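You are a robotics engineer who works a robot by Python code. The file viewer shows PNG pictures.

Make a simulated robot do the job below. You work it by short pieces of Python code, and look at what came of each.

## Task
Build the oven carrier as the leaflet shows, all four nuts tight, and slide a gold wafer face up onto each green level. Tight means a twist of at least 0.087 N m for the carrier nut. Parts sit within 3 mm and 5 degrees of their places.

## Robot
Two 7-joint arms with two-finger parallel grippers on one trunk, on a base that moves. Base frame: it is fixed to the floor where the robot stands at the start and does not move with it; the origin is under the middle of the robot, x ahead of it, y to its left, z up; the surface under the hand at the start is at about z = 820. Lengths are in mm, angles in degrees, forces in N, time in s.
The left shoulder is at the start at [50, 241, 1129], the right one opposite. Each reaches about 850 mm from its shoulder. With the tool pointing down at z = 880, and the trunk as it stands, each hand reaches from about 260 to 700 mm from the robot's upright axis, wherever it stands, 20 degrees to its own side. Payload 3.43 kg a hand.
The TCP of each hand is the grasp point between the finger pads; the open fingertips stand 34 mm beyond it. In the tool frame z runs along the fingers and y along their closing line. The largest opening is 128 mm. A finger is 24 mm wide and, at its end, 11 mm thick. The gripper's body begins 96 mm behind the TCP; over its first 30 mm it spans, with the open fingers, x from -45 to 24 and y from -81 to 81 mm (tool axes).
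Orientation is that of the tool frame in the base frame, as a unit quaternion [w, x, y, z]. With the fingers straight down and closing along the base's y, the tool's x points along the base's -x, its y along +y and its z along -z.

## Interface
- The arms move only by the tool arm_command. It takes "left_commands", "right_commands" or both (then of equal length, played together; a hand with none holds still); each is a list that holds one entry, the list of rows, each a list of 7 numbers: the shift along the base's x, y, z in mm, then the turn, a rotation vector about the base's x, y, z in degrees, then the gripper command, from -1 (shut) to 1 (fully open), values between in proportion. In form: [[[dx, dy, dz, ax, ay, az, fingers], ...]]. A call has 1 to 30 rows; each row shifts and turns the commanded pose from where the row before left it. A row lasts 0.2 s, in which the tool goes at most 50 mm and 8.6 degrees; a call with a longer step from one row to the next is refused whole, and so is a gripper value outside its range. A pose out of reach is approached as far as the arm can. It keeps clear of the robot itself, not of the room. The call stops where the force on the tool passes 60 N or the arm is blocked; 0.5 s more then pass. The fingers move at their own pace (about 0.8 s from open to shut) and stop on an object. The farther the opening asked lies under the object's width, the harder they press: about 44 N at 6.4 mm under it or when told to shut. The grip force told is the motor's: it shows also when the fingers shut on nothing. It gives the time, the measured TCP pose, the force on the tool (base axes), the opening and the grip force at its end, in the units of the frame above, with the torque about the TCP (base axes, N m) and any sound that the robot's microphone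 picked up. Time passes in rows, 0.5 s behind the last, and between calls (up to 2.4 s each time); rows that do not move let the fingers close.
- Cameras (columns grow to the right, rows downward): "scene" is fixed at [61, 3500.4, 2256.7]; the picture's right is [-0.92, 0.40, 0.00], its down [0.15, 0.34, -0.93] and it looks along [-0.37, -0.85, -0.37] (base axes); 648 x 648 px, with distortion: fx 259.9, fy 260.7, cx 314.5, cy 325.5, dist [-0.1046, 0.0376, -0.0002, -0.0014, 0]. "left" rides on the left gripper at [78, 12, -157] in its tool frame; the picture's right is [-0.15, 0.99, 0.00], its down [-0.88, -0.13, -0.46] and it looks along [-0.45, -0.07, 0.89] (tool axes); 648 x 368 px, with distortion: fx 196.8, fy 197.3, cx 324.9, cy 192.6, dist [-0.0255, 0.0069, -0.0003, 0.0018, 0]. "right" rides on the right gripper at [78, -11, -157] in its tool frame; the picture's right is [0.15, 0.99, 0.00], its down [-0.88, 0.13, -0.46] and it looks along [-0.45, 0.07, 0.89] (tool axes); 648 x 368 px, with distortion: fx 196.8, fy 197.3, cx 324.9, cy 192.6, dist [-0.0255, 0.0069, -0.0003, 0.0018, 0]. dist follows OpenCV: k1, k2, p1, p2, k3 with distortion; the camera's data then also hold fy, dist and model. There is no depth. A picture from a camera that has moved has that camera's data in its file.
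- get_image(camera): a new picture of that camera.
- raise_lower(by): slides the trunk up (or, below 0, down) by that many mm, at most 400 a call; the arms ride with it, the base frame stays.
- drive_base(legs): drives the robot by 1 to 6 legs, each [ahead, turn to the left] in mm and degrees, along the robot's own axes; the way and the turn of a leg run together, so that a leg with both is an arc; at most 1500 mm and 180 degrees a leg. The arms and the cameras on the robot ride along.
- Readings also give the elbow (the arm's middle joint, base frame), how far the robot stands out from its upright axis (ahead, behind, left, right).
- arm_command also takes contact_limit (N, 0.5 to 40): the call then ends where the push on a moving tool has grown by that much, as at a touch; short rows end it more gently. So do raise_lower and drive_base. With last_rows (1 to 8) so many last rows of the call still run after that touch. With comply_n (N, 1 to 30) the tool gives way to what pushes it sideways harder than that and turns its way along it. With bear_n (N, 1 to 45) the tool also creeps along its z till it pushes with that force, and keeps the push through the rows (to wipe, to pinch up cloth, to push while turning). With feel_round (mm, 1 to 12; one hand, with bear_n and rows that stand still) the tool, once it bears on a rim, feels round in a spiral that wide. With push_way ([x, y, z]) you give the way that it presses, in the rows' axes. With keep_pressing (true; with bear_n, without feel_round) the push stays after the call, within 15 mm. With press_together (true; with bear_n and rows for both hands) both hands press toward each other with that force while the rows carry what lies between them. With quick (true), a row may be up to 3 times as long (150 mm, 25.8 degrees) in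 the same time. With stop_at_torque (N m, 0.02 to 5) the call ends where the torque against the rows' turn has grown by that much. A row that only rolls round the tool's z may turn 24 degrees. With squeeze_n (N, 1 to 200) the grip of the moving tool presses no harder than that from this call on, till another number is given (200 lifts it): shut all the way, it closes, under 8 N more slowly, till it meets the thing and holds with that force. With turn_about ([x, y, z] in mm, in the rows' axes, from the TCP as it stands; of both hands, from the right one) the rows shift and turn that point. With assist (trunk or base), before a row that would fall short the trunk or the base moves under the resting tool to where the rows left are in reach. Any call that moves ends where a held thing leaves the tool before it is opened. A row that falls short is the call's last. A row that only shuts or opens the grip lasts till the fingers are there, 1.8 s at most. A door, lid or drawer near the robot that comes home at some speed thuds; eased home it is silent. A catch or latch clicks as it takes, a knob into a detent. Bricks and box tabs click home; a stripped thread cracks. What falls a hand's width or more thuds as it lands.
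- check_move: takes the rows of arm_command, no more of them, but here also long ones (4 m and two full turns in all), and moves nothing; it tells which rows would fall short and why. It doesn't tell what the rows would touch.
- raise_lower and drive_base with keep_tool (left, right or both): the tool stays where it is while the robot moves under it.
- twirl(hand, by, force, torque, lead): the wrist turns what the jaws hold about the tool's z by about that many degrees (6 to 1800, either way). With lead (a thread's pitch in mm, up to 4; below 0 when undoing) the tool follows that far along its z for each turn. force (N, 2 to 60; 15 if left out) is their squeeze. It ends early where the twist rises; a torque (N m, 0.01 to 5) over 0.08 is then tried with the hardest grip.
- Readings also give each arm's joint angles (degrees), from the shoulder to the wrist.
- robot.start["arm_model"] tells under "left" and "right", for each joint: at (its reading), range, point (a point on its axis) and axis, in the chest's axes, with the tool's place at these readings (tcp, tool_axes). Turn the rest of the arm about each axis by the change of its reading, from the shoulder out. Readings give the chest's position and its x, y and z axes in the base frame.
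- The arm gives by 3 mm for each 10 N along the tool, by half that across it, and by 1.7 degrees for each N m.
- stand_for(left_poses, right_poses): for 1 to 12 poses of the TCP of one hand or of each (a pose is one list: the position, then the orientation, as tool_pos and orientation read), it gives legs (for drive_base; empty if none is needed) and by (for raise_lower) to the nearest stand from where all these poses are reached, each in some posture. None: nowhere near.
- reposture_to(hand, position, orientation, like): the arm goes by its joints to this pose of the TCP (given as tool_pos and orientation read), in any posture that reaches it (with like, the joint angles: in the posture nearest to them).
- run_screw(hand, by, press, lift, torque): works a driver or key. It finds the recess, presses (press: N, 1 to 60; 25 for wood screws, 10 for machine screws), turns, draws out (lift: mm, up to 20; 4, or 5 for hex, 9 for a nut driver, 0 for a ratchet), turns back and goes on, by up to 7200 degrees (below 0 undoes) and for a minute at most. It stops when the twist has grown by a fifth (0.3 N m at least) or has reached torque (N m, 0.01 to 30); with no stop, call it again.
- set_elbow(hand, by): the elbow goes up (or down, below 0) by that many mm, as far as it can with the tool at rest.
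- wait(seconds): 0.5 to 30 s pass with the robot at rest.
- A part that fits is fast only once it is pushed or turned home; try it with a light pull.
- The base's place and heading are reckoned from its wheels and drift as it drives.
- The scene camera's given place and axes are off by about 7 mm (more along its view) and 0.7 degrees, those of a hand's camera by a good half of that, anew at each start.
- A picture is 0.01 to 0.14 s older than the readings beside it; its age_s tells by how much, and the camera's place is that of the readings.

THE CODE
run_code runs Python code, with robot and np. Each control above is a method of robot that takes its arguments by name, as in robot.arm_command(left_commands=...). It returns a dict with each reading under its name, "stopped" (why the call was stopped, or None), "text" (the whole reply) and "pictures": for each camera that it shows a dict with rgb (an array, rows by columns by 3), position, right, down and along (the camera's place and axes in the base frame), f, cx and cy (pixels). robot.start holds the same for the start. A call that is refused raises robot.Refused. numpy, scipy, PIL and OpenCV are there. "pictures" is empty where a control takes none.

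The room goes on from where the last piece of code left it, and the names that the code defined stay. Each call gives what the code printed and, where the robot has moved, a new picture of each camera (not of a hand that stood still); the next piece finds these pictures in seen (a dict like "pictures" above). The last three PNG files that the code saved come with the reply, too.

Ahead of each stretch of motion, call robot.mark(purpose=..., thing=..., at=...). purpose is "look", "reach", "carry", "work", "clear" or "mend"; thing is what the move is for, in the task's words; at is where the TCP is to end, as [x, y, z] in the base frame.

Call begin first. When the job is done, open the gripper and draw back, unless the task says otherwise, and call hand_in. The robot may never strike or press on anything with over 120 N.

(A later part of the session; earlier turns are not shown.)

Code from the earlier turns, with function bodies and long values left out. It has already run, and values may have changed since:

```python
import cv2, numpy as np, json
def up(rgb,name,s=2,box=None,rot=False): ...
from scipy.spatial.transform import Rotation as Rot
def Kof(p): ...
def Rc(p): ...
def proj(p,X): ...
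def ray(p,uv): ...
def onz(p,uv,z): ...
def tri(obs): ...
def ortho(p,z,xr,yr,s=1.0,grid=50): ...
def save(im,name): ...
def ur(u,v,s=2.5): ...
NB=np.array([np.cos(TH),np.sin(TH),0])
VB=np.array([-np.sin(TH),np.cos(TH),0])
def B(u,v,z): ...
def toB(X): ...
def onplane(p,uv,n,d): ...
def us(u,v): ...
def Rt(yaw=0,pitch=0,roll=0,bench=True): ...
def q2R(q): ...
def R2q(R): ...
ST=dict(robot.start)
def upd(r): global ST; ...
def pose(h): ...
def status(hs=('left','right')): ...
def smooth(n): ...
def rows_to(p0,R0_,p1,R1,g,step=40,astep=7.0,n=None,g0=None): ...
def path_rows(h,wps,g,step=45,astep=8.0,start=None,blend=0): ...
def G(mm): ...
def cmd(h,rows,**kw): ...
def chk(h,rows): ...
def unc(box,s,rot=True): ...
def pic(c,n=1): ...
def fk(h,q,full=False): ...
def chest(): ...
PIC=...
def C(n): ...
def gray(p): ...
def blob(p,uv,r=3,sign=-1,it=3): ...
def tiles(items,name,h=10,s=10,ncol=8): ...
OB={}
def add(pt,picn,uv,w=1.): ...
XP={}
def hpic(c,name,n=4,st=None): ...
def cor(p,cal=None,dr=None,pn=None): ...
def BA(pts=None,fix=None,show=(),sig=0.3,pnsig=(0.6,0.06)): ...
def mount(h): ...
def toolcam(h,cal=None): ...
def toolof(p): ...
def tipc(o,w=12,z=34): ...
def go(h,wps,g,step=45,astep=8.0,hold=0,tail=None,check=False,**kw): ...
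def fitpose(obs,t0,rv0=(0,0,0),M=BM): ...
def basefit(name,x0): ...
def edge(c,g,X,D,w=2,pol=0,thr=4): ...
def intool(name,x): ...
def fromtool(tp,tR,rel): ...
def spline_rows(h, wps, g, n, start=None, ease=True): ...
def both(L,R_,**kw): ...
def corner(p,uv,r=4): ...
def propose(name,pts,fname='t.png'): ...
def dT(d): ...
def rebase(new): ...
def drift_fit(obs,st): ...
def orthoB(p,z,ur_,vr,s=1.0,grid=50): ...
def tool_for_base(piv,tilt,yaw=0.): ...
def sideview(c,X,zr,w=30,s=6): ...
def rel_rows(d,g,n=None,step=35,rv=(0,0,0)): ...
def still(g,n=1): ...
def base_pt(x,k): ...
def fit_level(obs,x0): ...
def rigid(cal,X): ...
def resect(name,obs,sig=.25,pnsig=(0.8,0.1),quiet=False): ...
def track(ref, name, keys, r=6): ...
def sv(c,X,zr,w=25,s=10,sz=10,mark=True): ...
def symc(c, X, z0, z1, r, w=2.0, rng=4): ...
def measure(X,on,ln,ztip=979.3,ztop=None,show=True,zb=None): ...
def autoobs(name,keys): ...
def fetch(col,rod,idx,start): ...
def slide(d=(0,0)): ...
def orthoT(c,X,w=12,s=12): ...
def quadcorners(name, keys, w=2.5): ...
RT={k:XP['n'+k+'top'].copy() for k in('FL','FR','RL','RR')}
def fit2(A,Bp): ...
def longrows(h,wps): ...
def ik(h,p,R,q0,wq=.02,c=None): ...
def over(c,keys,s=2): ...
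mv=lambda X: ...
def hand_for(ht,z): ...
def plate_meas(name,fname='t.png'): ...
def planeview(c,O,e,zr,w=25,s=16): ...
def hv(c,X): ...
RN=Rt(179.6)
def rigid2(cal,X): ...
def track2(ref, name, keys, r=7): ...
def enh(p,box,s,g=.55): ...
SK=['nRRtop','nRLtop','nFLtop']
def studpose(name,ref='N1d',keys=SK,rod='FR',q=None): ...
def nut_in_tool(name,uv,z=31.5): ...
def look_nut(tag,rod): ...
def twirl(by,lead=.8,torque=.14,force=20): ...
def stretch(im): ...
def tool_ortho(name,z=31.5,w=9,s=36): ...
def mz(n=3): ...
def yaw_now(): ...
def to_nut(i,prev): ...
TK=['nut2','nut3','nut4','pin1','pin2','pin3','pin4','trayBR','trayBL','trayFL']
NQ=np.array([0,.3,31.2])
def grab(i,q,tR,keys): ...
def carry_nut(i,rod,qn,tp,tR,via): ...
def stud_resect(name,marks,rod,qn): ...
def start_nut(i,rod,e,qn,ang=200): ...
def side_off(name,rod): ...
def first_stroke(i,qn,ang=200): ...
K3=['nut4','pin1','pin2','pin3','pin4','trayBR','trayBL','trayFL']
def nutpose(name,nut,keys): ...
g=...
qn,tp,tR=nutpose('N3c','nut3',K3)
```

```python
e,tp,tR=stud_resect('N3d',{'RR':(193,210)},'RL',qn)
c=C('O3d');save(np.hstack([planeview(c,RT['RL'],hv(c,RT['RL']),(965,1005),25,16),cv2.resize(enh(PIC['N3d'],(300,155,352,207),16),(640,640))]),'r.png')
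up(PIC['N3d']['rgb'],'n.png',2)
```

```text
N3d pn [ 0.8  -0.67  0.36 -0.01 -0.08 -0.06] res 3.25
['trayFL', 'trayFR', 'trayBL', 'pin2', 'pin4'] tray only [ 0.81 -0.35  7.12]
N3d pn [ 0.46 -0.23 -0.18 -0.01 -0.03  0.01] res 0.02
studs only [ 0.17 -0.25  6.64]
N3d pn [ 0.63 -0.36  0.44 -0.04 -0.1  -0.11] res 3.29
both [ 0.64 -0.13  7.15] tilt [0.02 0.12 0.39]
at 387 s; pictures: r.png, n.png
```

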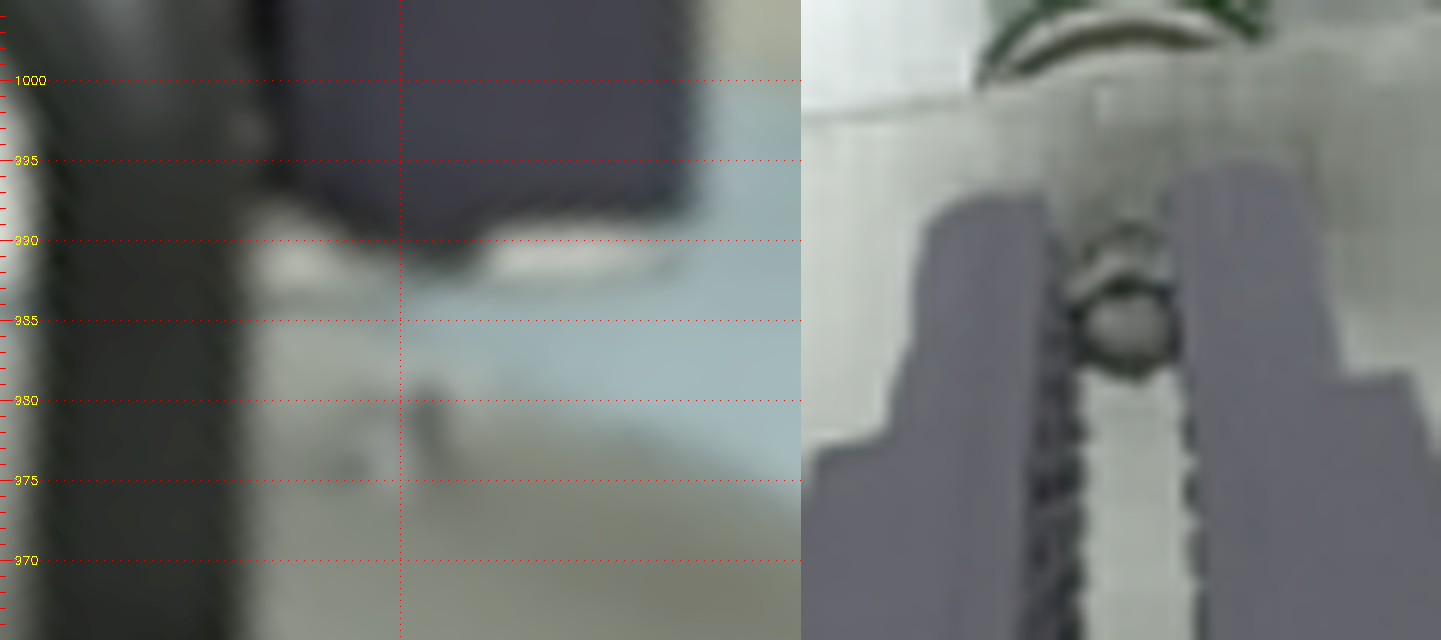

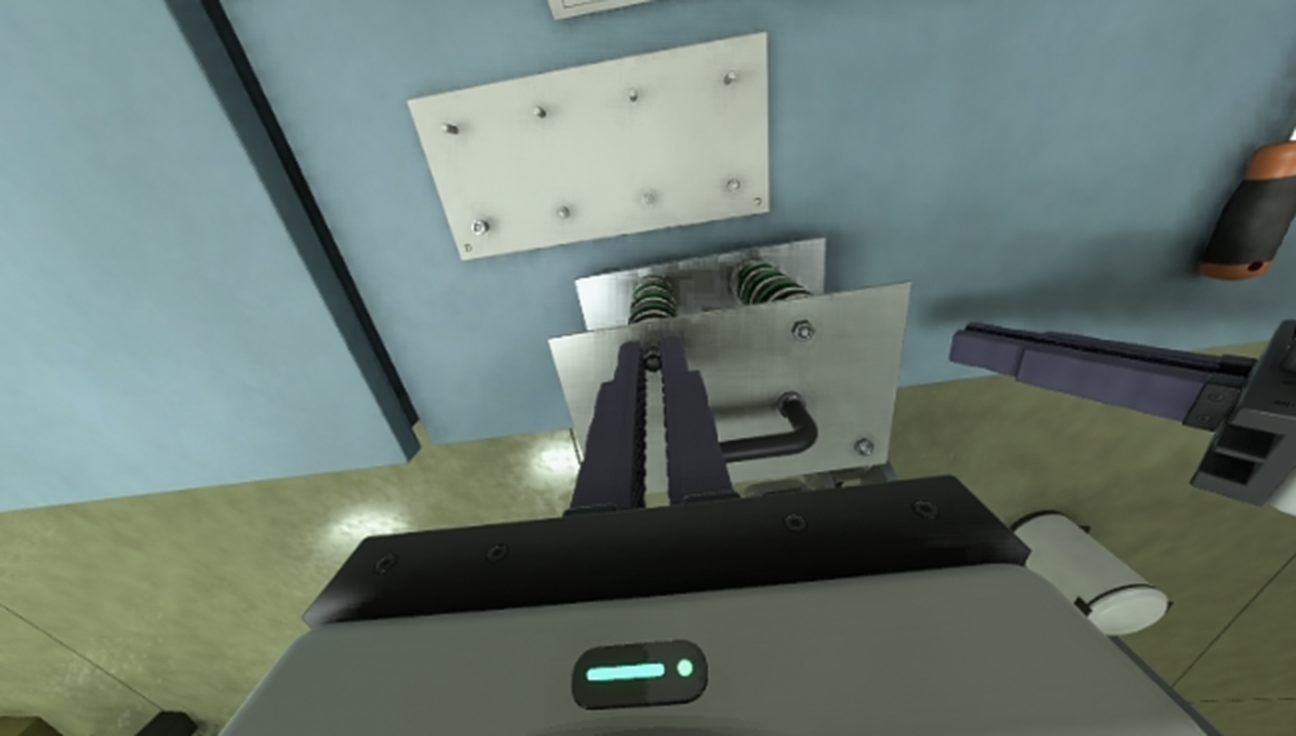

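```python
p,R=pose('left')
robot.mark(purpose='carry',thing='nut 3 onto its rod',at=list(map(float,p-[0,0,8.5])))
rows=[[*map(float,B(-0.9,0.2,-1.5)),0,0,0,-1]]+[[0,0,-1.5,0,0,0,-1]]*2+[[0,0,-1,0,0,0,-1]]*12
r=cmd('left',rows,contact_limit=3);status(['left'])
hpic('left','N3e',6);hpic('right','O3e',6)
try:
    tp,tR=studpose('N3e','N3d',[k for k in SK+['nRRtop'] if 'N3d' in OB[k]],'RL',qn)
except Exception as ex: print(ex)
c=C('O3e');save(np.hstack([planeview(c,RT['RL'],hv(c,RT['RL']),(965,1005),25,16),cv2.resize(enh(PIC['N3e'],(300,155,352,207),16),(640,640))]),'r.png')
```

```text
STOPPED stopped in row 9 (left hand): the force on the tool changed by as much as was asked; the commanded pose now lies on the row's line, as far along as the tool got
left B [ 571.28  552.52 1013.5 ] z [ 0.  0. -1.] x [ 1.   -0.01  0.  ] F [ 0.45 -0.78  0.  ] M [-0.02, 0.05, 0.01] open 9.2 gf 26.7 q [100.6, 36.0, -87.5, 104.4, -79.4, 96.2, 65.8]
t 388.9 stopped stopped in row 9 (left hand): the force on the tool changed by as much as was asked; the commanded pose now lies on the row's line, as far along as the tool got base [292.7, 306.7, -21.2] chest [292.6, 303.8, 1164.2]
need at least one array to concatenate
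at 389 s; pictures: scene, left, r.png
```

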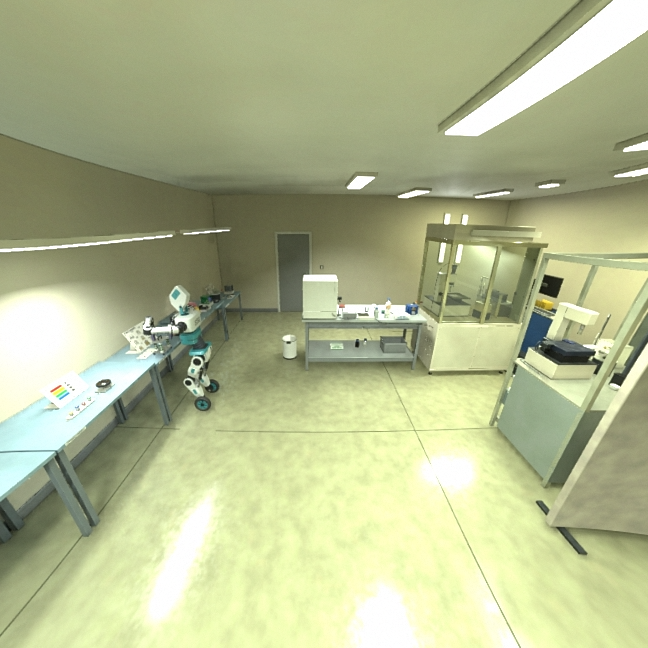

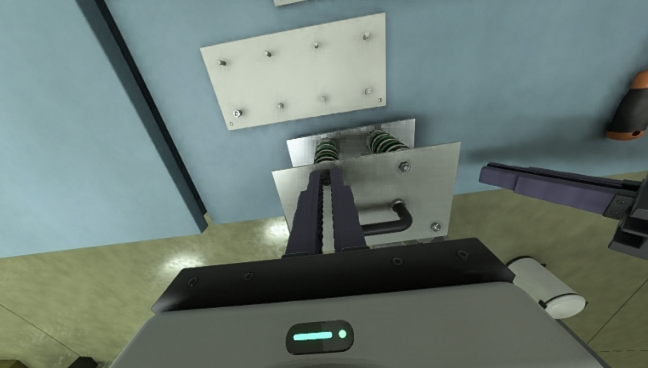

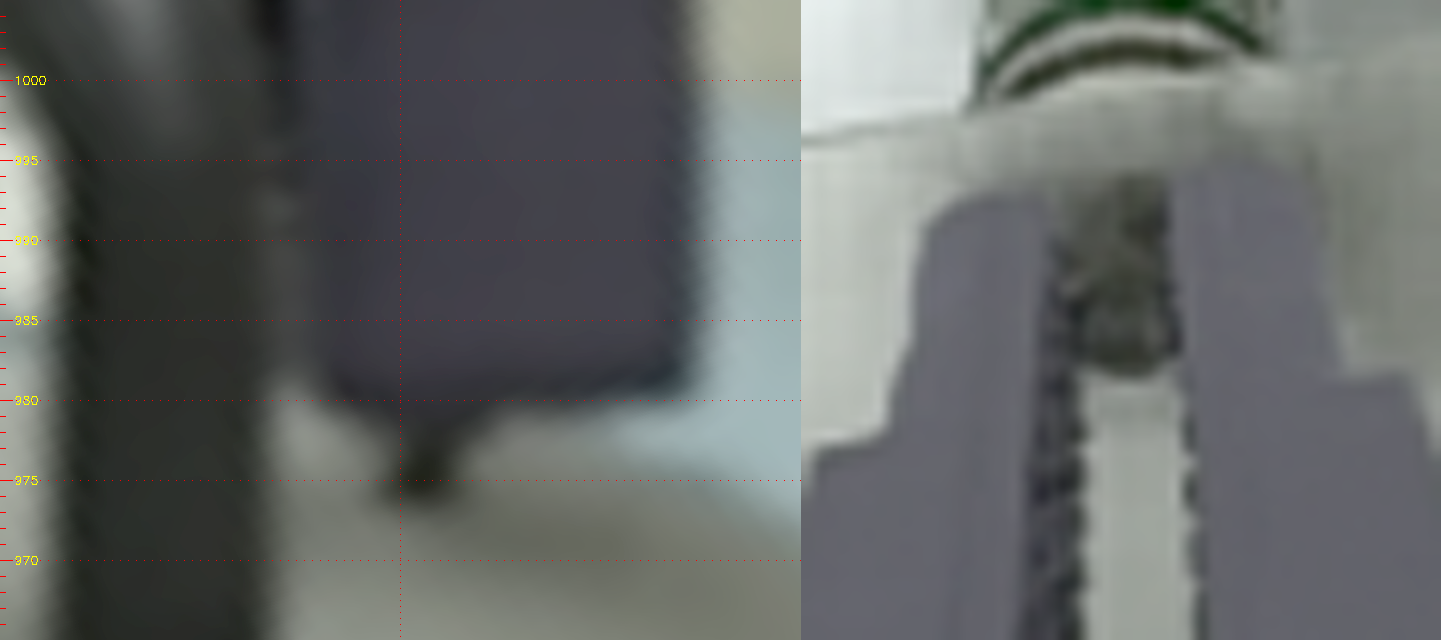

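```python
print(SK, [k for k in OB if 'N3d' in OB[k]])
t=track2('L20','N3e',['trayFL','trayFR','trayBR','trayBL','pin1','pin2','pin3','pin4']);resect('N3e',t,sig=.25);tp2,tR2=toolof(PIC['N3e']);print(list(t),'tray only',toB(tp2+tR2@(qn+[0,0,5])-RT['RL']))
c=C('N3e');c0=C('N3d')
# compare ortho views of the plate between N3d and N3e
def ortho(c,ctr,half,s):
    n=int(2*half*s);a,b=np.meshgrid(np.arange(n),np.arange(n))
    X=ctr[None,None,:]-((a-n/2)/s)[...,None]*VB-((b-n/2)/s)[...,None]*NB
    px=proj(c,X.reshape(-1,3)).reshape(n,n,2).astype(np.float32)
    return cv2.remap(c['rgb'],px[...,0],px[...,1],cv2.INTER_CUBIC)
ctr=(RT['RR']+RT['RL'])/2;ctr[2]=974
try:
    save(np.hstack([ortho(c0,ctr,90,4),ortho(c,ctr,90,4)]),'r.png')
except Exception as ex: print(ex)
```

```text
['nRRtop', 'nRLtop', 'nFLtop'] ['nRRtop']
N3e pn [-0.18 -0.5   1.39 -0.04 -0.01  0.02] res 5.69
['trayFL', 'trayFR', 'trayBR', 'trayBL', 'pin3', 'pin4'] tray only [-0.67 -1.1   0.98]
at 389 s; pictures: r.png
```

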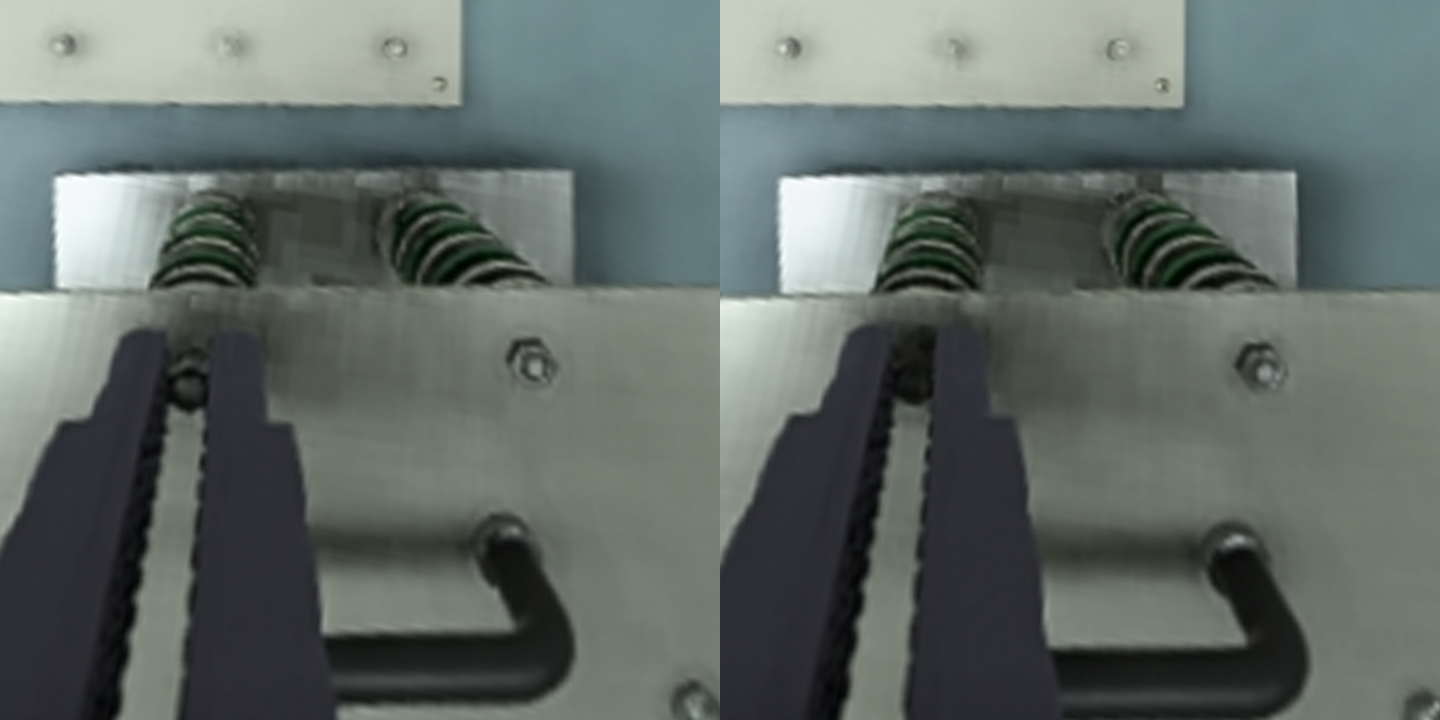

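```python
def ortho(c,ctr,half,s):
    n=int(2*half*s);a,b=np.meshgrid(np.arange(n),np.arange(n))
    X=ctr[None,None,:]-((a-n/2)/s)[...,None]*VB-((b-n/2)/s)[...,None]*NB
    px=proj(c,X.reshape(-1,3)).reshape(n,n,2).astype(np.float32)
    return cv2.remap(c['rgb'],px[...,0],px[...,1],cv2.INTER_CUBIC)
PIC['N3e']['pn']=np.zeros(6)
c=C('N3e');c0=C('N3d')
ims=[]
for k in ['RR','FR']:
    a=ortho(c0,RT[k],10,24);b=ortho(c,RT[k],10,24)
    for im in (a,b):
        im=np.ascontiguousarray(im);cv2.drawMarker(im,(240,240),(255,0,0),cv2.MARKER_CROSS,20,1);ims.append(im)
save(np.vstack([np.hstack(ims[:2]),np.hstack(ims[2:])]),'r.png')
tp2,tR2=toolof(PIC['N3e']);print(toB(tp2+tR2@(qn+[0,0,5])-RT['RL']))
```

```text
[-0.78 -0.41 -0.37]
at 389 s; pictures: r.png
```

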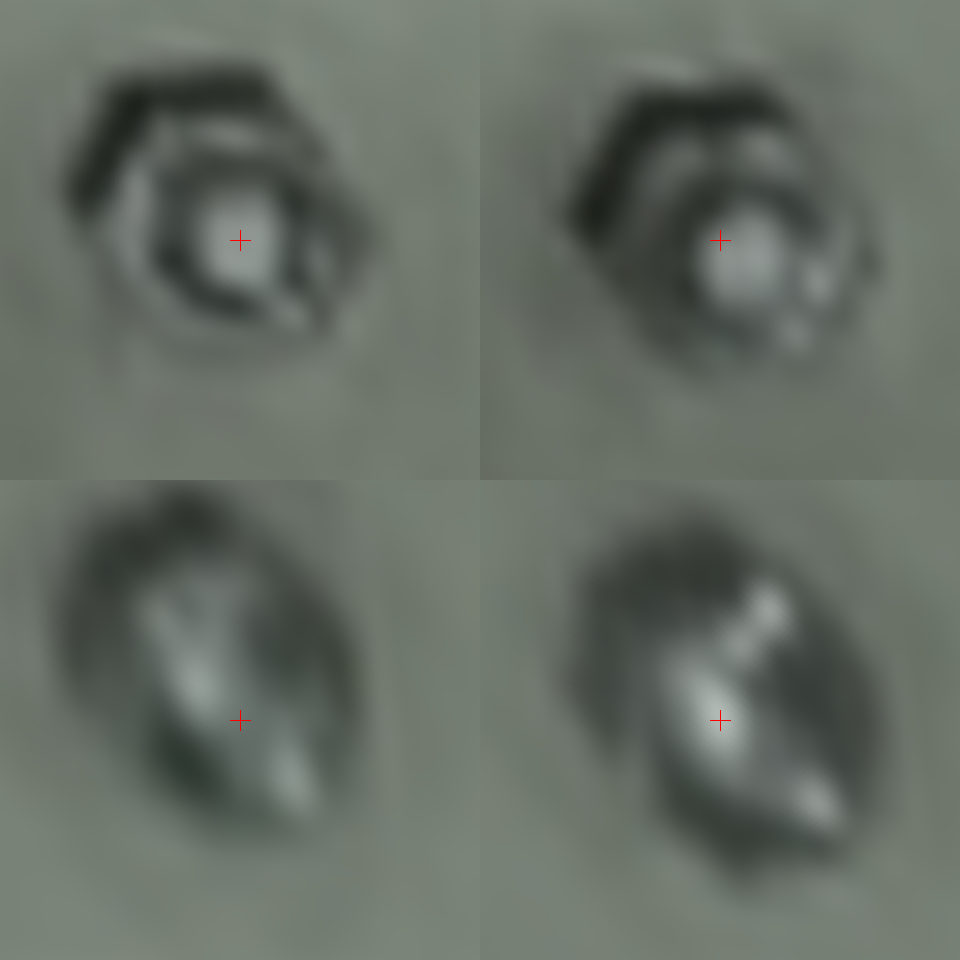

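```python
ok=first_stroke(3,qn);print(ok)
look_nut('3f','RL')
```

```text
left B [ 569.48  552.39 1013.2 ] z [ 0. -0. -1.] x [-0.93  0.36 -0.  ] F [ 1.72 -2.19  1.3 ] M [-0.07, -0.01, 0.03] open 9.2 gf 26.3 q [91.7, 35.4, -76.5, 105.1, -84.8, 103.4, -133.3]
t 392.0 stopped None base [292.6, 306.7, -21.2] chest [292.3, 303.5, 1164.3]
[1.67, -2.27, 2.48]
True
O3f pn [-0.15  0.95  0.55  0.12 -0.06  0.11] res 0.45
at 392 s; pictures: scene, left, r.png
```

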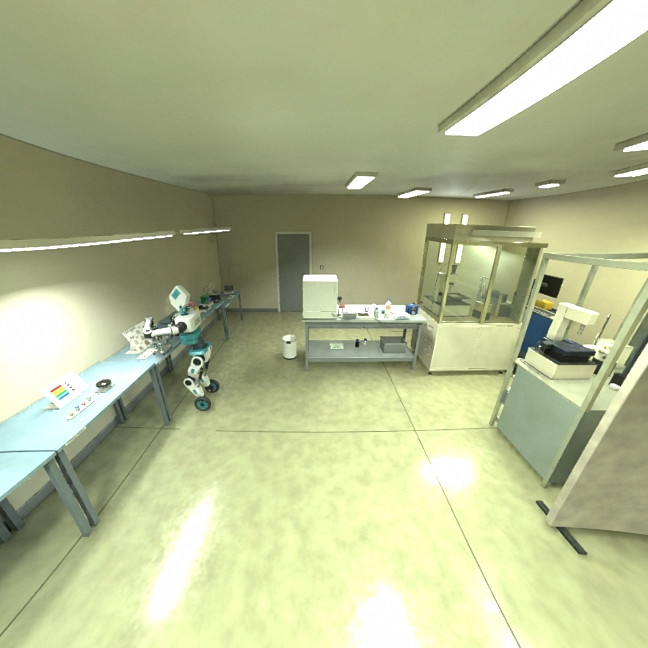

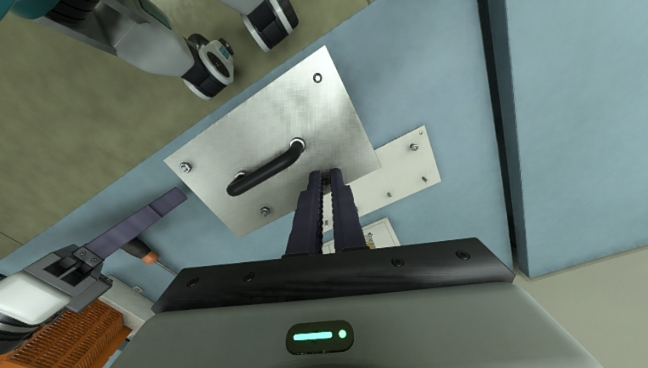

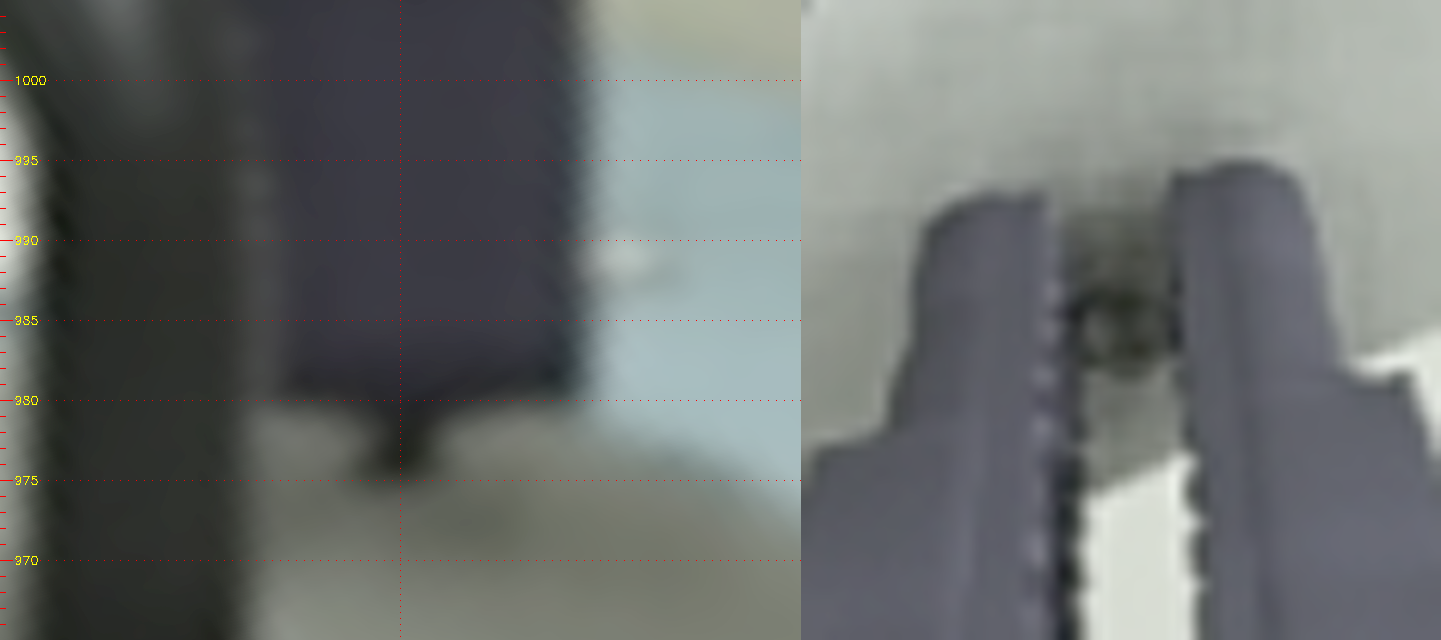

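```python
p,R=pose('left')
robot.mark(purpose='work',thing='nut 3 (run it down and tighten)',at=list(map(float,RT['RL']+[0,0,31])))
g=G(18)
r=cmd('left',still(g,2)+[[0,0,0,0,0,22.5,g]]*8+still(g,1),turn_about=list(map(float,B(0.7,-0.4,0))));status(['left'])
hpic('left','N3g',6)
p,R=pose('left')
save(np.hstack([cv2.resize(enh(PIC['N3g'],(300,155,352,207),16),(640,640)),tool_ortho('N3g') if False else cv2.resize(enh(PIC['N3e'],(300,155,352,207),16),(640,640))]),'r.png')
```

```text
left B [ 569.64  552.02 1011.1 ] z [-0. -0. -1.] x [ 0.94 -0.35 -0.  ] F [ 0.2  -0.46 -0.1 ] M [0.03, 0.02, -0.01] open 18.3 gf 0.1 q [100.9, 36.2, -88.2, 104.8, -79.2, 95.7, 46.1]
t 394.9 stopped None base [292.7, 306.7, -21.2] chest [292.6, 303.8, 1164.0]
at 395 s; pictures: scene, left, r.png
```

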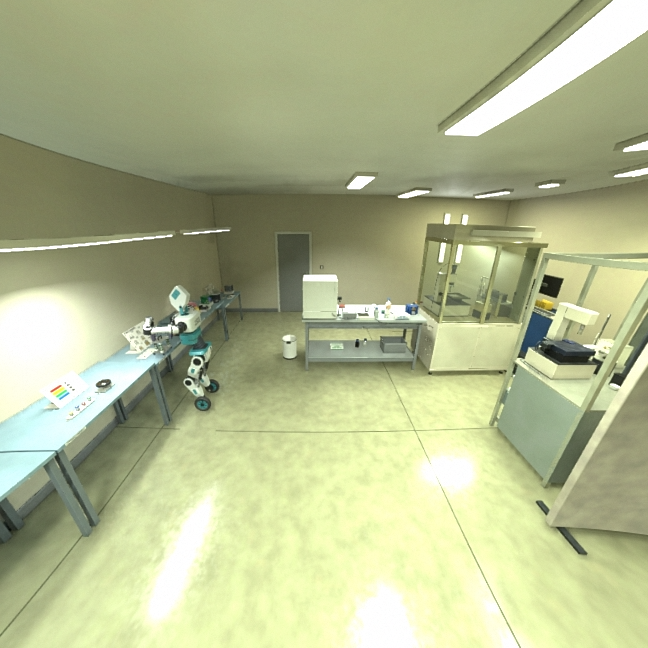

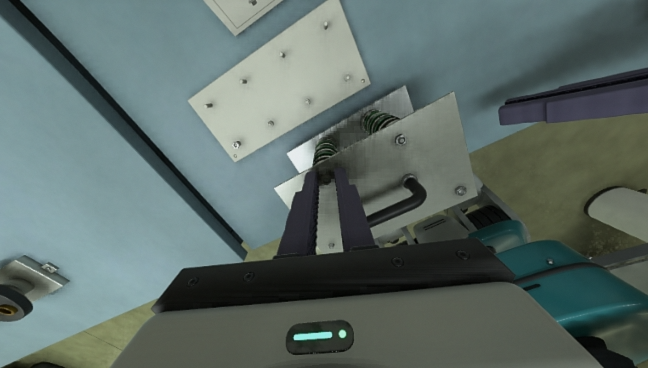

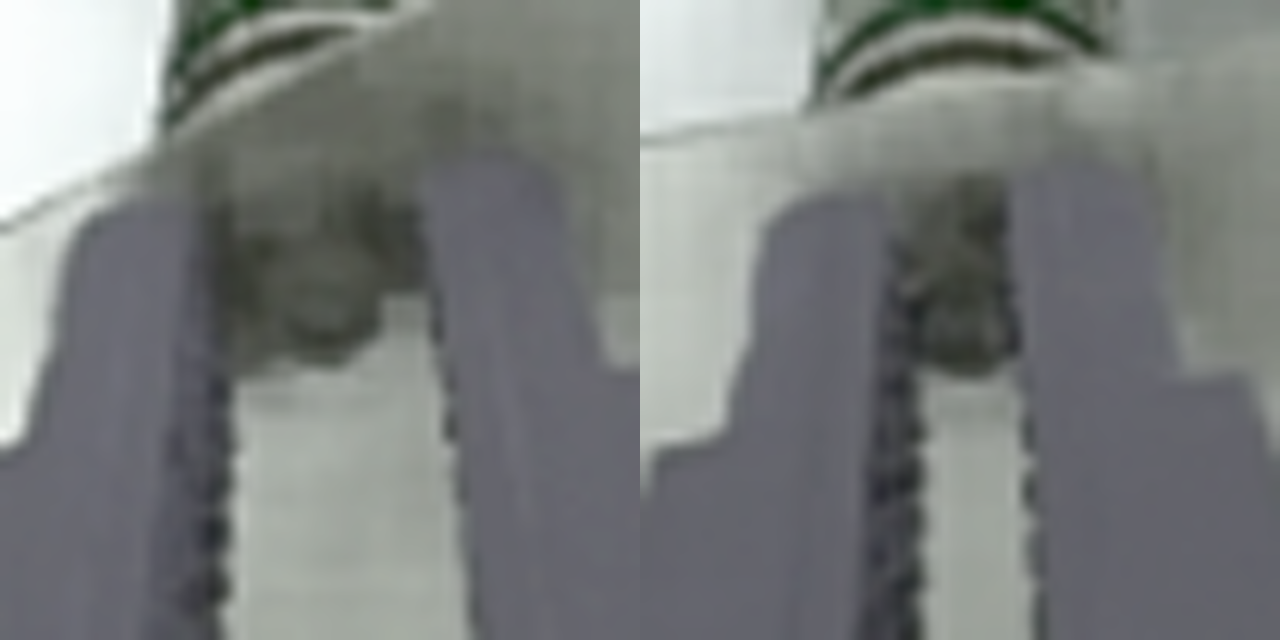

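```python
r=twirl(1800,lead=.45,torque=.17)
look_nut('3h','RL')
```

```text
['clock: 468.7', 'fingers rolled: 1240.0', 'strokes: 9', 'stopped: it turns too hard, or the strokes slip, at about 0.14 N m']
left B [ 570.59  552.11 1006.7 ] z [-0.01 -0.01 -1.  ] x [-0.98  0.22  0.01] F [ 0.76 -0.98  0.6 ] M [-0.01, 0.02, -0.01] open 17.0 gf 0.1 q [83.8, 33.4, -67.5, 104.4, -89.6, 109.6, -125.0]
t 468.7 stopped it turns too hard, or the strokes slip, at about 0.14 N m base [292.7, 306.7, -21.2] chest [292.6, 303.8, 1164.0]
O3h pn [-0.1   0.84  0.67  0.12 -0.07  0.09] res 0.48
at 469 s; pictures: scene, left, r.png
```

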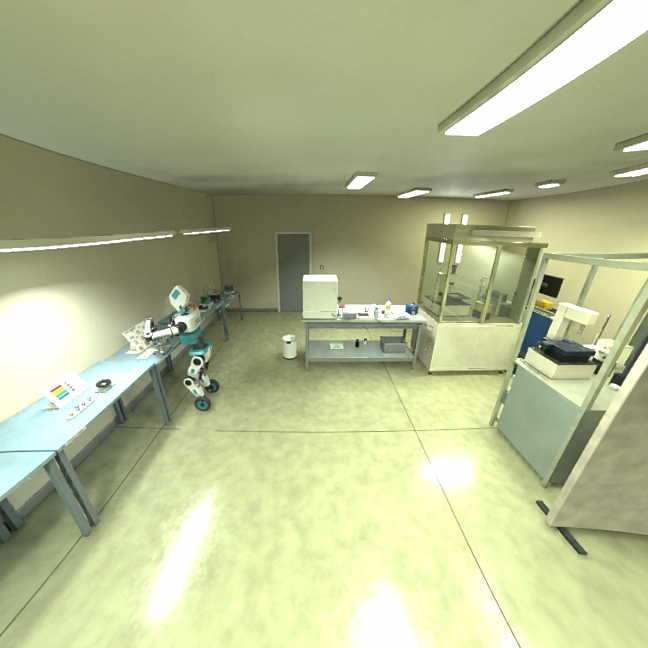

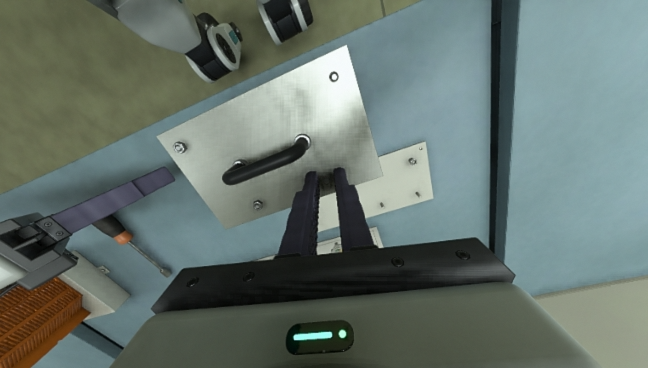

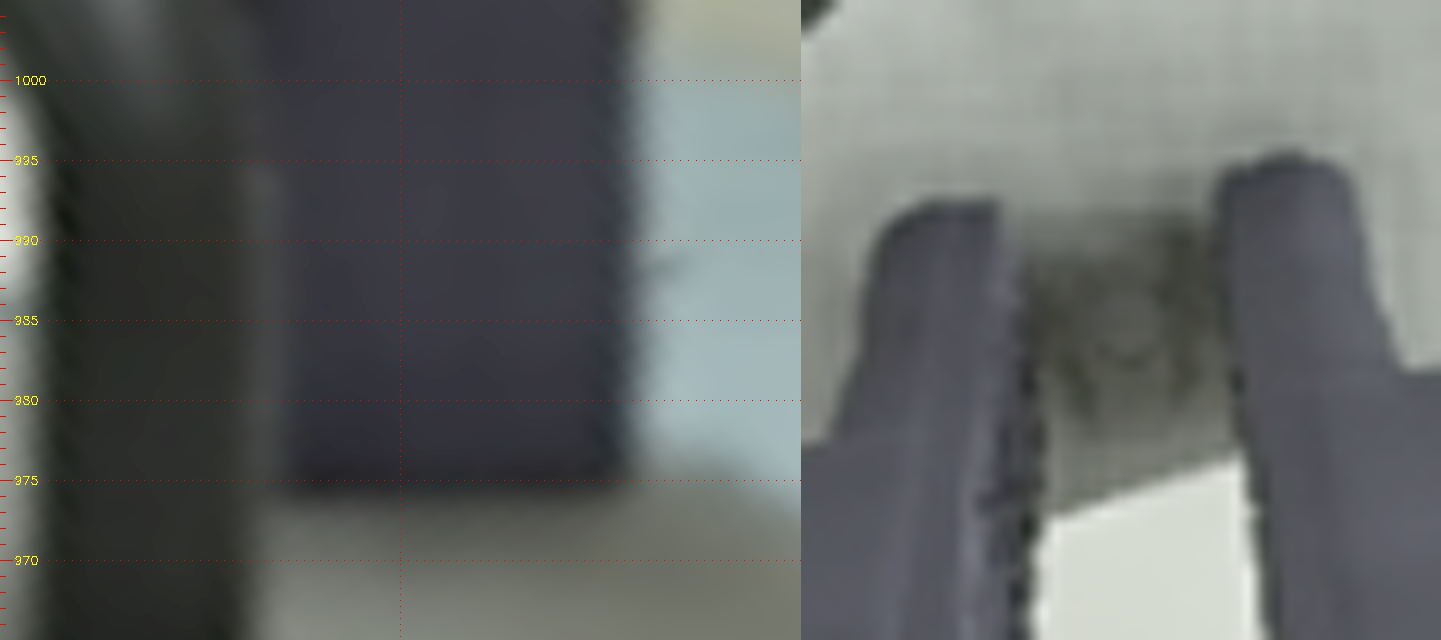

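```python
ok=to_nut(4,3);print(ok)
if ok:
    hpic('left','N4a',6);hpic('right','O4a',8)
    print(TK,K3)
    q,tp,tR=nutpose('N4a','nut4',K3 if 'nut4' not in K3 else [k for k in K3 if not k.startswith('nut')])
    c=C('O4a');save(np.hstack([planeview(c,RT['RL'],hv(c,RT['RL']),(965,1005),25,16),cv2.resize(enh(PIC['N4a'],(300,155,352,207),16),(640,640))]),'r.png')
```

```text
left B [645.06 682.64 883.4 ] z [ 0. -0. -1.] x [ 1.   -0.01  0.  ] F [-0.61 -0.6  -0.5 ] M [0.0, -0.01, -0.02] open 19.9 gf 0.1 q [93.5, 45.1, -103.5, 88.3, -87.1, 79.0, 39.2]
t 477.6 stopped None base [292.7, 306.7, -21.2] chest [293.3, 304.5, 1165.1]
True
['nut2', 'nut3', 'nut4', 'pin1', 'pin2', 'pin3', 'pin4', 'trayBR', 'trayBL', 'trayFL'] ['nut4', 'pin1', 'pin2', 'pin3', 'pin4', 'trayBR', 'trayBL', 'trayFL']
N4a 6 pn [-0.45 -4.27  0.01  0.84 -0.08  0.03] nut in tool [-0.03 -3.14 44.11] tilt [-0.68  0.12  0.22]
at 478 s; pictures: scene, left, r.png
```

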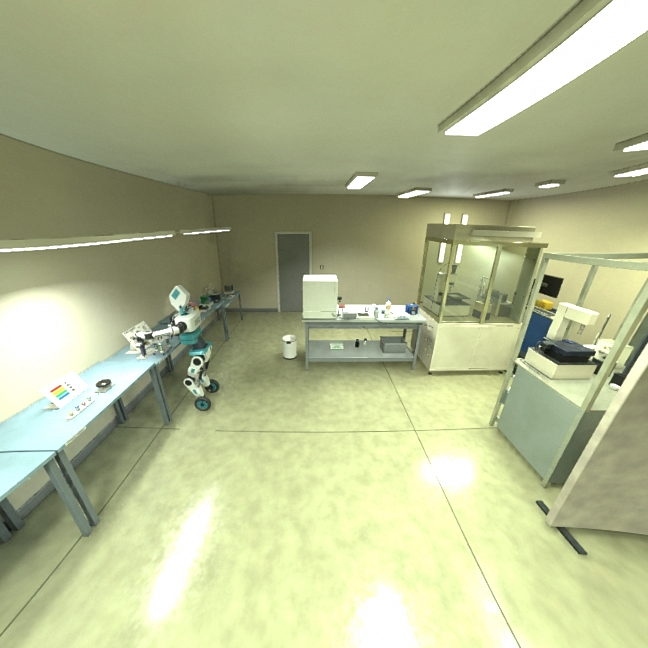

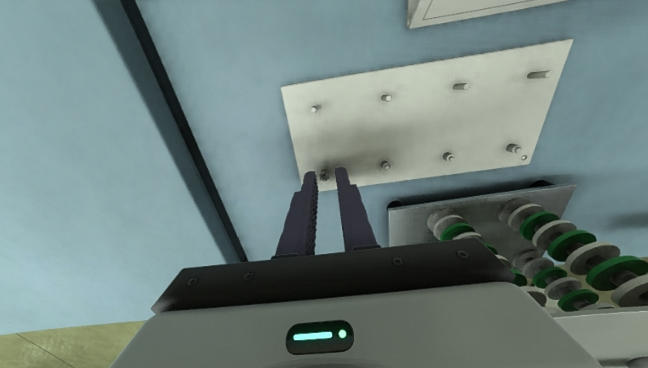

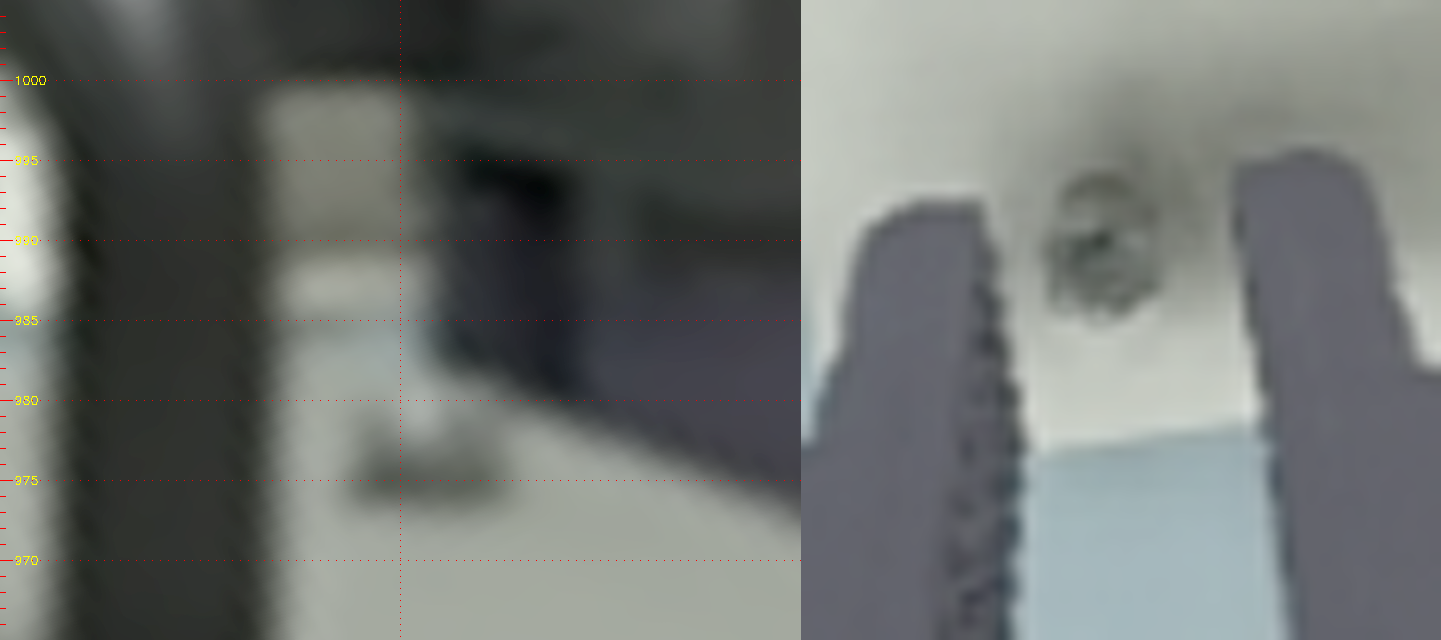

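```python
o=track2('N1a','N4a',K3);o.update(track2('N2a','N4a',['trayFR','scrR']))
PIC['N4a']['pn']=np.zeros(6);c=C('N4a')
for k,v in o.items(): print(k,np.round(v,1),np.round(v-proj(c,XP[k]),2))
print('N3a' in PIC, [k for k in OB if 'N3a' in OB[k]], PIC['N3a']['pn'], PIC['N3b']['pn'])
im=cv2.resize(PIC['N4a']['rgb'][20:210,260:590],None,fx=4,fy=4,interpolation=cv2.INTER_CUBIC)
for k in K3+['trayFR','scrR','nut1','nut2','nut3']:
    x=(proj(c,XP[k])-[260,20]+.5)*4;cv2.drawMarker(im,tuple(int(a) for a in x),(255,0,0),cv2.MARKER_CROSS,10,1)
save(im,'r.png')
tp,tR=toolof(PIC['N4a']);print(tR.T@(XP['nut4']-tp),NQ)
```

```text
pin2 [450.4  88.4] [-15.84   2.66]
pin3 [378.4  97.9] [-10.09   0.78]
pin4 [312.5 108.6] [-1.53 -0.49]
trayBR [573.8  38.2] [2.88 0.08]
trayBL [280.2  86.6] [-0.16  0.48]
trayFR [528.7 163.7] [1.45 0.98]
True [] [ 0.24 -1.21 -0.39  0.1  -0.14  0.05] [-0.62 -0.61 -0.36  0.03 -0.03  0.09]
[ 0.35 -1.81 43.52] [ 0.   0.3 31.2]
at 478 s; pictures: r.png
```

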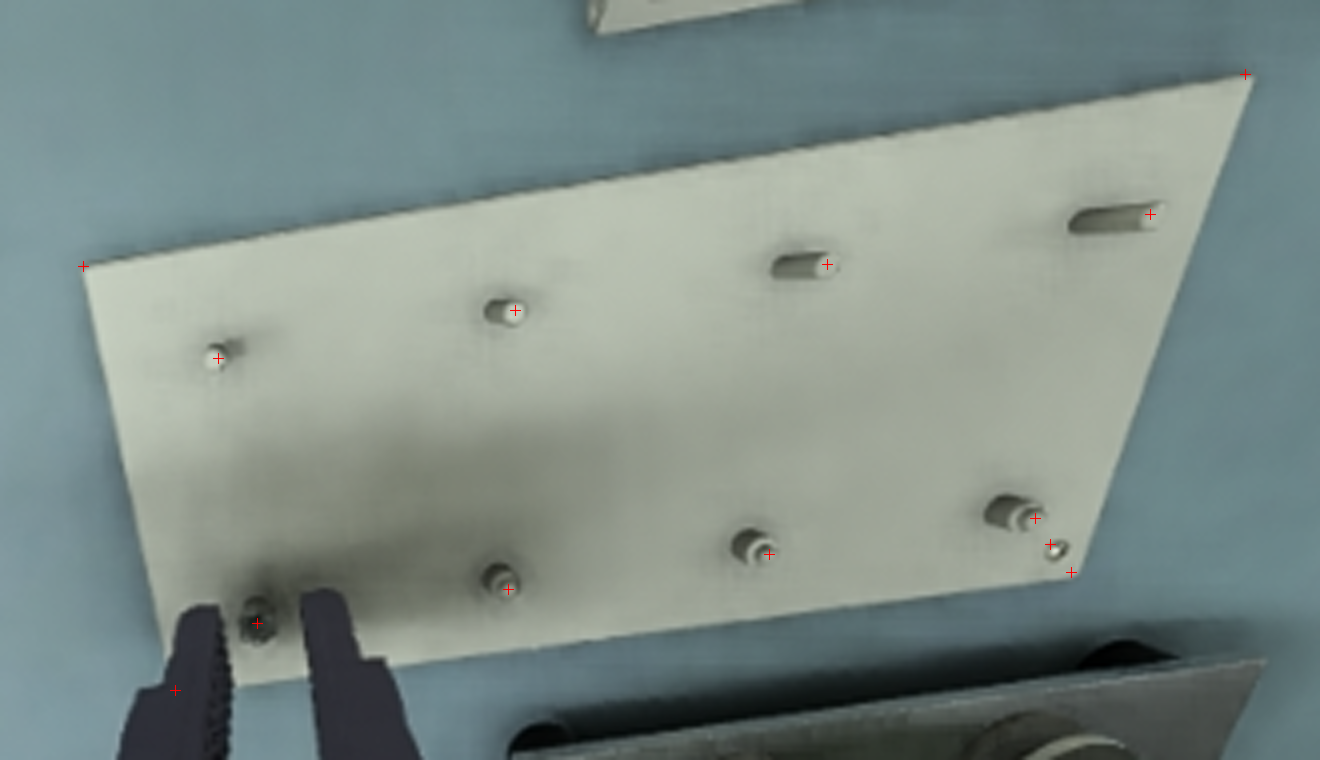

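```python
m={'pin4':(216,358),'pin3':(514,313),'pin2':(828,266),'pin1':(1154,215),'trayBL':(83,267),'trayBR':(1254,76),'trayFR':(1078,577),'scrR':(1057,550),'nut4':(258,624)}
o={k:np.array(v)/4-.5+[260,20] for k,v in m.items()}
resect('N4a',o);tp,tR=toolof(PIC['N4a']);q=tR.T@(XP['nut4']-tp);print(q,Rot.from_matrix(RN@tR.T).as_rotvec(degrees=True))
c=C('N4a')
for k,v in o.items(): print(k,np.round(v-proj(c,XP[k]),2)); add(k,'N4a',proj(c,XP[k]),1)
K4=[k for k in m if k!='nut4']
def nutpose4(name):
    o=track2('N4a',name,K4);resect(name,o);tp,tR=toolof(PIC[name]);q=tR.T@(XP['nut4']-tp);print(name,list(o),'nut in tool',q,'tilt',Rot.from_matrix(RN@tR.T).as_rotvec(degrees=True));return q,tp,tR
if abs(q[0])<3 and abs(q[1])<3.5 and 41<q[2]<46:
    r=cmd('left',rel_rows(tR@(q-NQ),G(18),4)+still(G(18),2));status(['left'])
    hpic('left','N4b',6);q,tp,tR=nutpose4('N4b')
    save(np.hstack([cv2.resize(enh(PIC['N3b'],(300,155,352,207),16),(640,640)),cv2.resize(enh(PIC['N4b'],(300,155,352,207),16),(640,640))]),'r.png')
```

```text
N4a pn [-1.42 -1.13 -0.3   0.23 -0.4   0.06] res 0.5
[ 0.26 -2.18 42.95] [-0.08  0.44  0.19]
pin4 [-0.23 -0.29]
pin3 [-0.35  0.34]
pin2 [-0.24  0.01]
pin1 [-0.5  -0.23]
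trayBL [ 0.05 -0.08]
trayBR [0.24 0.24]
trayFR [0.3 0. ]
scrR [0.27 0.4 ]
nut4 [ 0.41 -0.2 ]
left B [648.01 685.13 872.7 ] z [ 0.  0. -1.] x [ 1. -0.  0.] F [ 0.38 -0.38  0.3 ] M [-0.01, 0.03, 0.01] open 17.9 gf 0.0 q [92.2, 45.0, -103.8, 87.6, -87.8, 77.9, 39.2]
t 478.9 stopped None base [292.7, 306.7, -21.2] chest [293.3, 304.5, 1165.1]
N4b pn [-1.59 -0.15  0.37  0.15 -0.3   0.11] res 0.4
N4b ['pin4', 'pin3', 'pin2', 'pin1', 'trayBL', 'trayBR', 'trayFR', 'scrR'] nut in tool [-0.55  0.18 30.88] tilt [-0.04  0.35 -0.27]
at 479 s; pictures: scene, left, r.png
```

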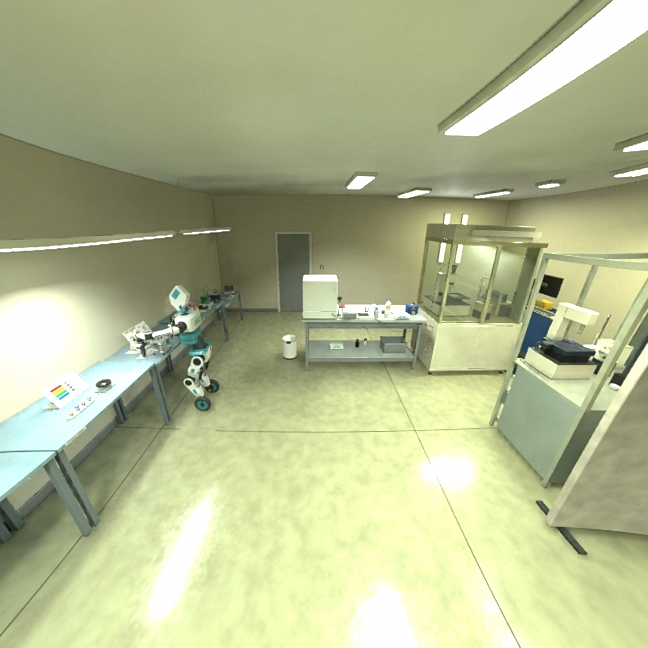

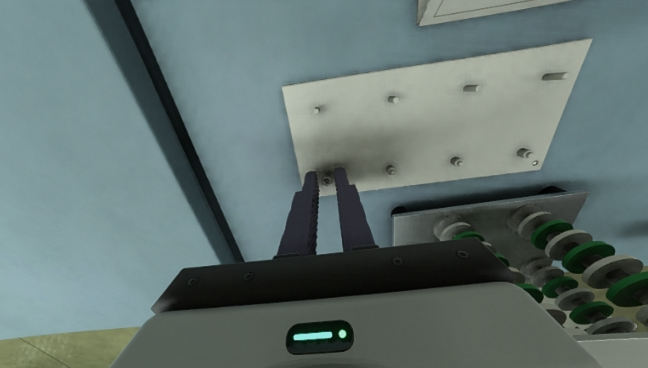

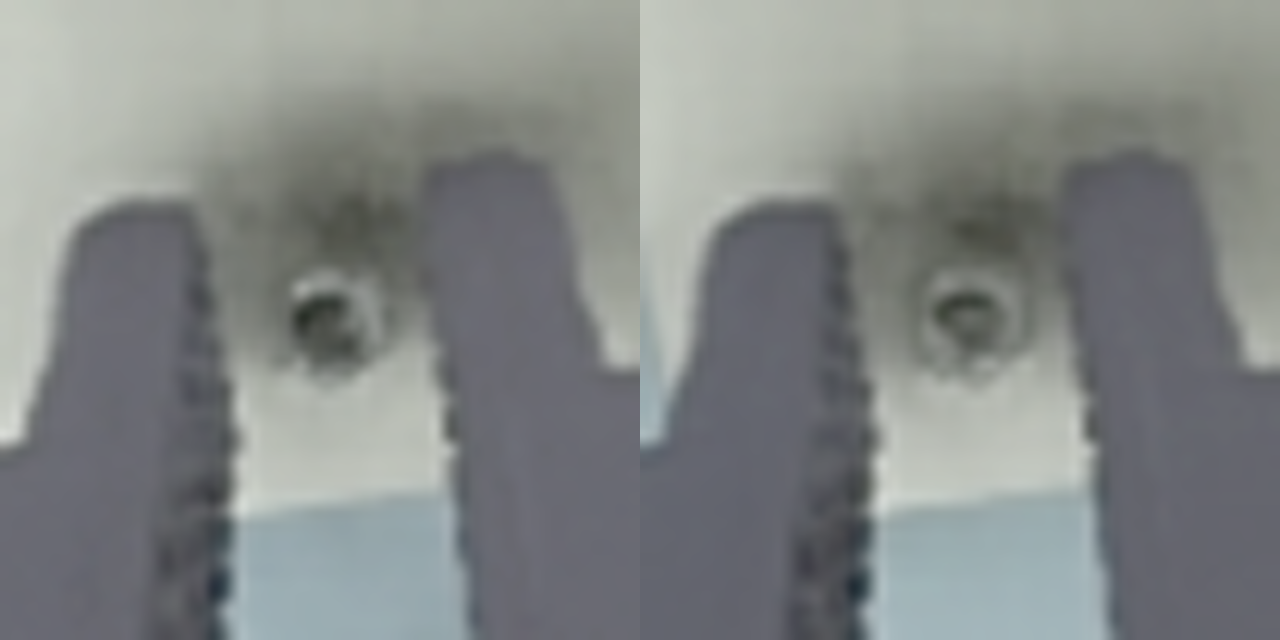

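```python
r=cmd('left',still(-1),squeeze_n=25);status(['left']);hpic('left','N4c',6);qn,tp,tR=nutpose4('N4c')
if 8.6<ST['left_opening']<9.8:
    ok=carry_nut(4,'FL',qn,tp,tR,[B(585,660,1040),B(510,608,1044)]);print(ok)
    c=C('O4d');save(np.hstack([planeview(c,RT['FL'],hv(c,RT['FL']),(965,1005),25,16),cv2.resize(enh(PIC['N4d'],(300,155,352,207),16),(640,640))]),'r.png')
    c=C('N4d');ims=[]
    for k in ['RL','RR','FR']:
        im=np.ascontiguousarray(ortho(c,RT[k],10,24));cv2.drawMarker(im,(240,240),(255,0,0),cv2.MARKER_CROSS,20,1);ims.append(im)
    save(np.hstack(ims),'s.png')
    tp,tR=toolof(PIC['N4d']);print(toB(tp+tR@(qn+[0,0,5])-RT['FL']))
```

```text
left B [648.01 685.13 872.7 ] z [ 0.  0. -1.] x [ 1. -0.  0.] F [-0.14 -0.17 -0.2 ] M [0.0, 0.0, 0.0] open 9.2 gf 26.1 q [92.2, 45.0, -103.8, 87.6, -87.8, 77.9, 39.2]
t 479.9 stopped None base [292.7, 306.7, -21.2] chest [293.3, 304.5, 1165.1]
N4c pn [-1.56 -0.08  0.41  0.15 -0.31  0.13] res 0.43
N4c ['pin4', 'pin3', 'pin2', 'pin1', 'trayBL', 'trayBR', 'trayFR', 'scrR'] nut in tool [-0.47  0.21 30.92] tilt [-0.05  0.36 -0.29]
left B [ 483.71  592.84 1020.8 ] z [-0.   -0.01 -1.  ] x [ 1.   -0.01 -0.  ] F [-0.35  0.06 -0.5 ] M [0.0, 0.01, 0.0] open 9.2 gf 25.5 q [112.3, 50.1, -96.2, 125.1, -71.6, 90.4, 71.0]
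t 483.5 stopped None base [292.7, 306.7, -21.2] chest [293.3, 304.5, 1165.2]
True
[-0.77  1.05  3.04]
at 484 s; pictures: scene, left, r.png, s.png
```

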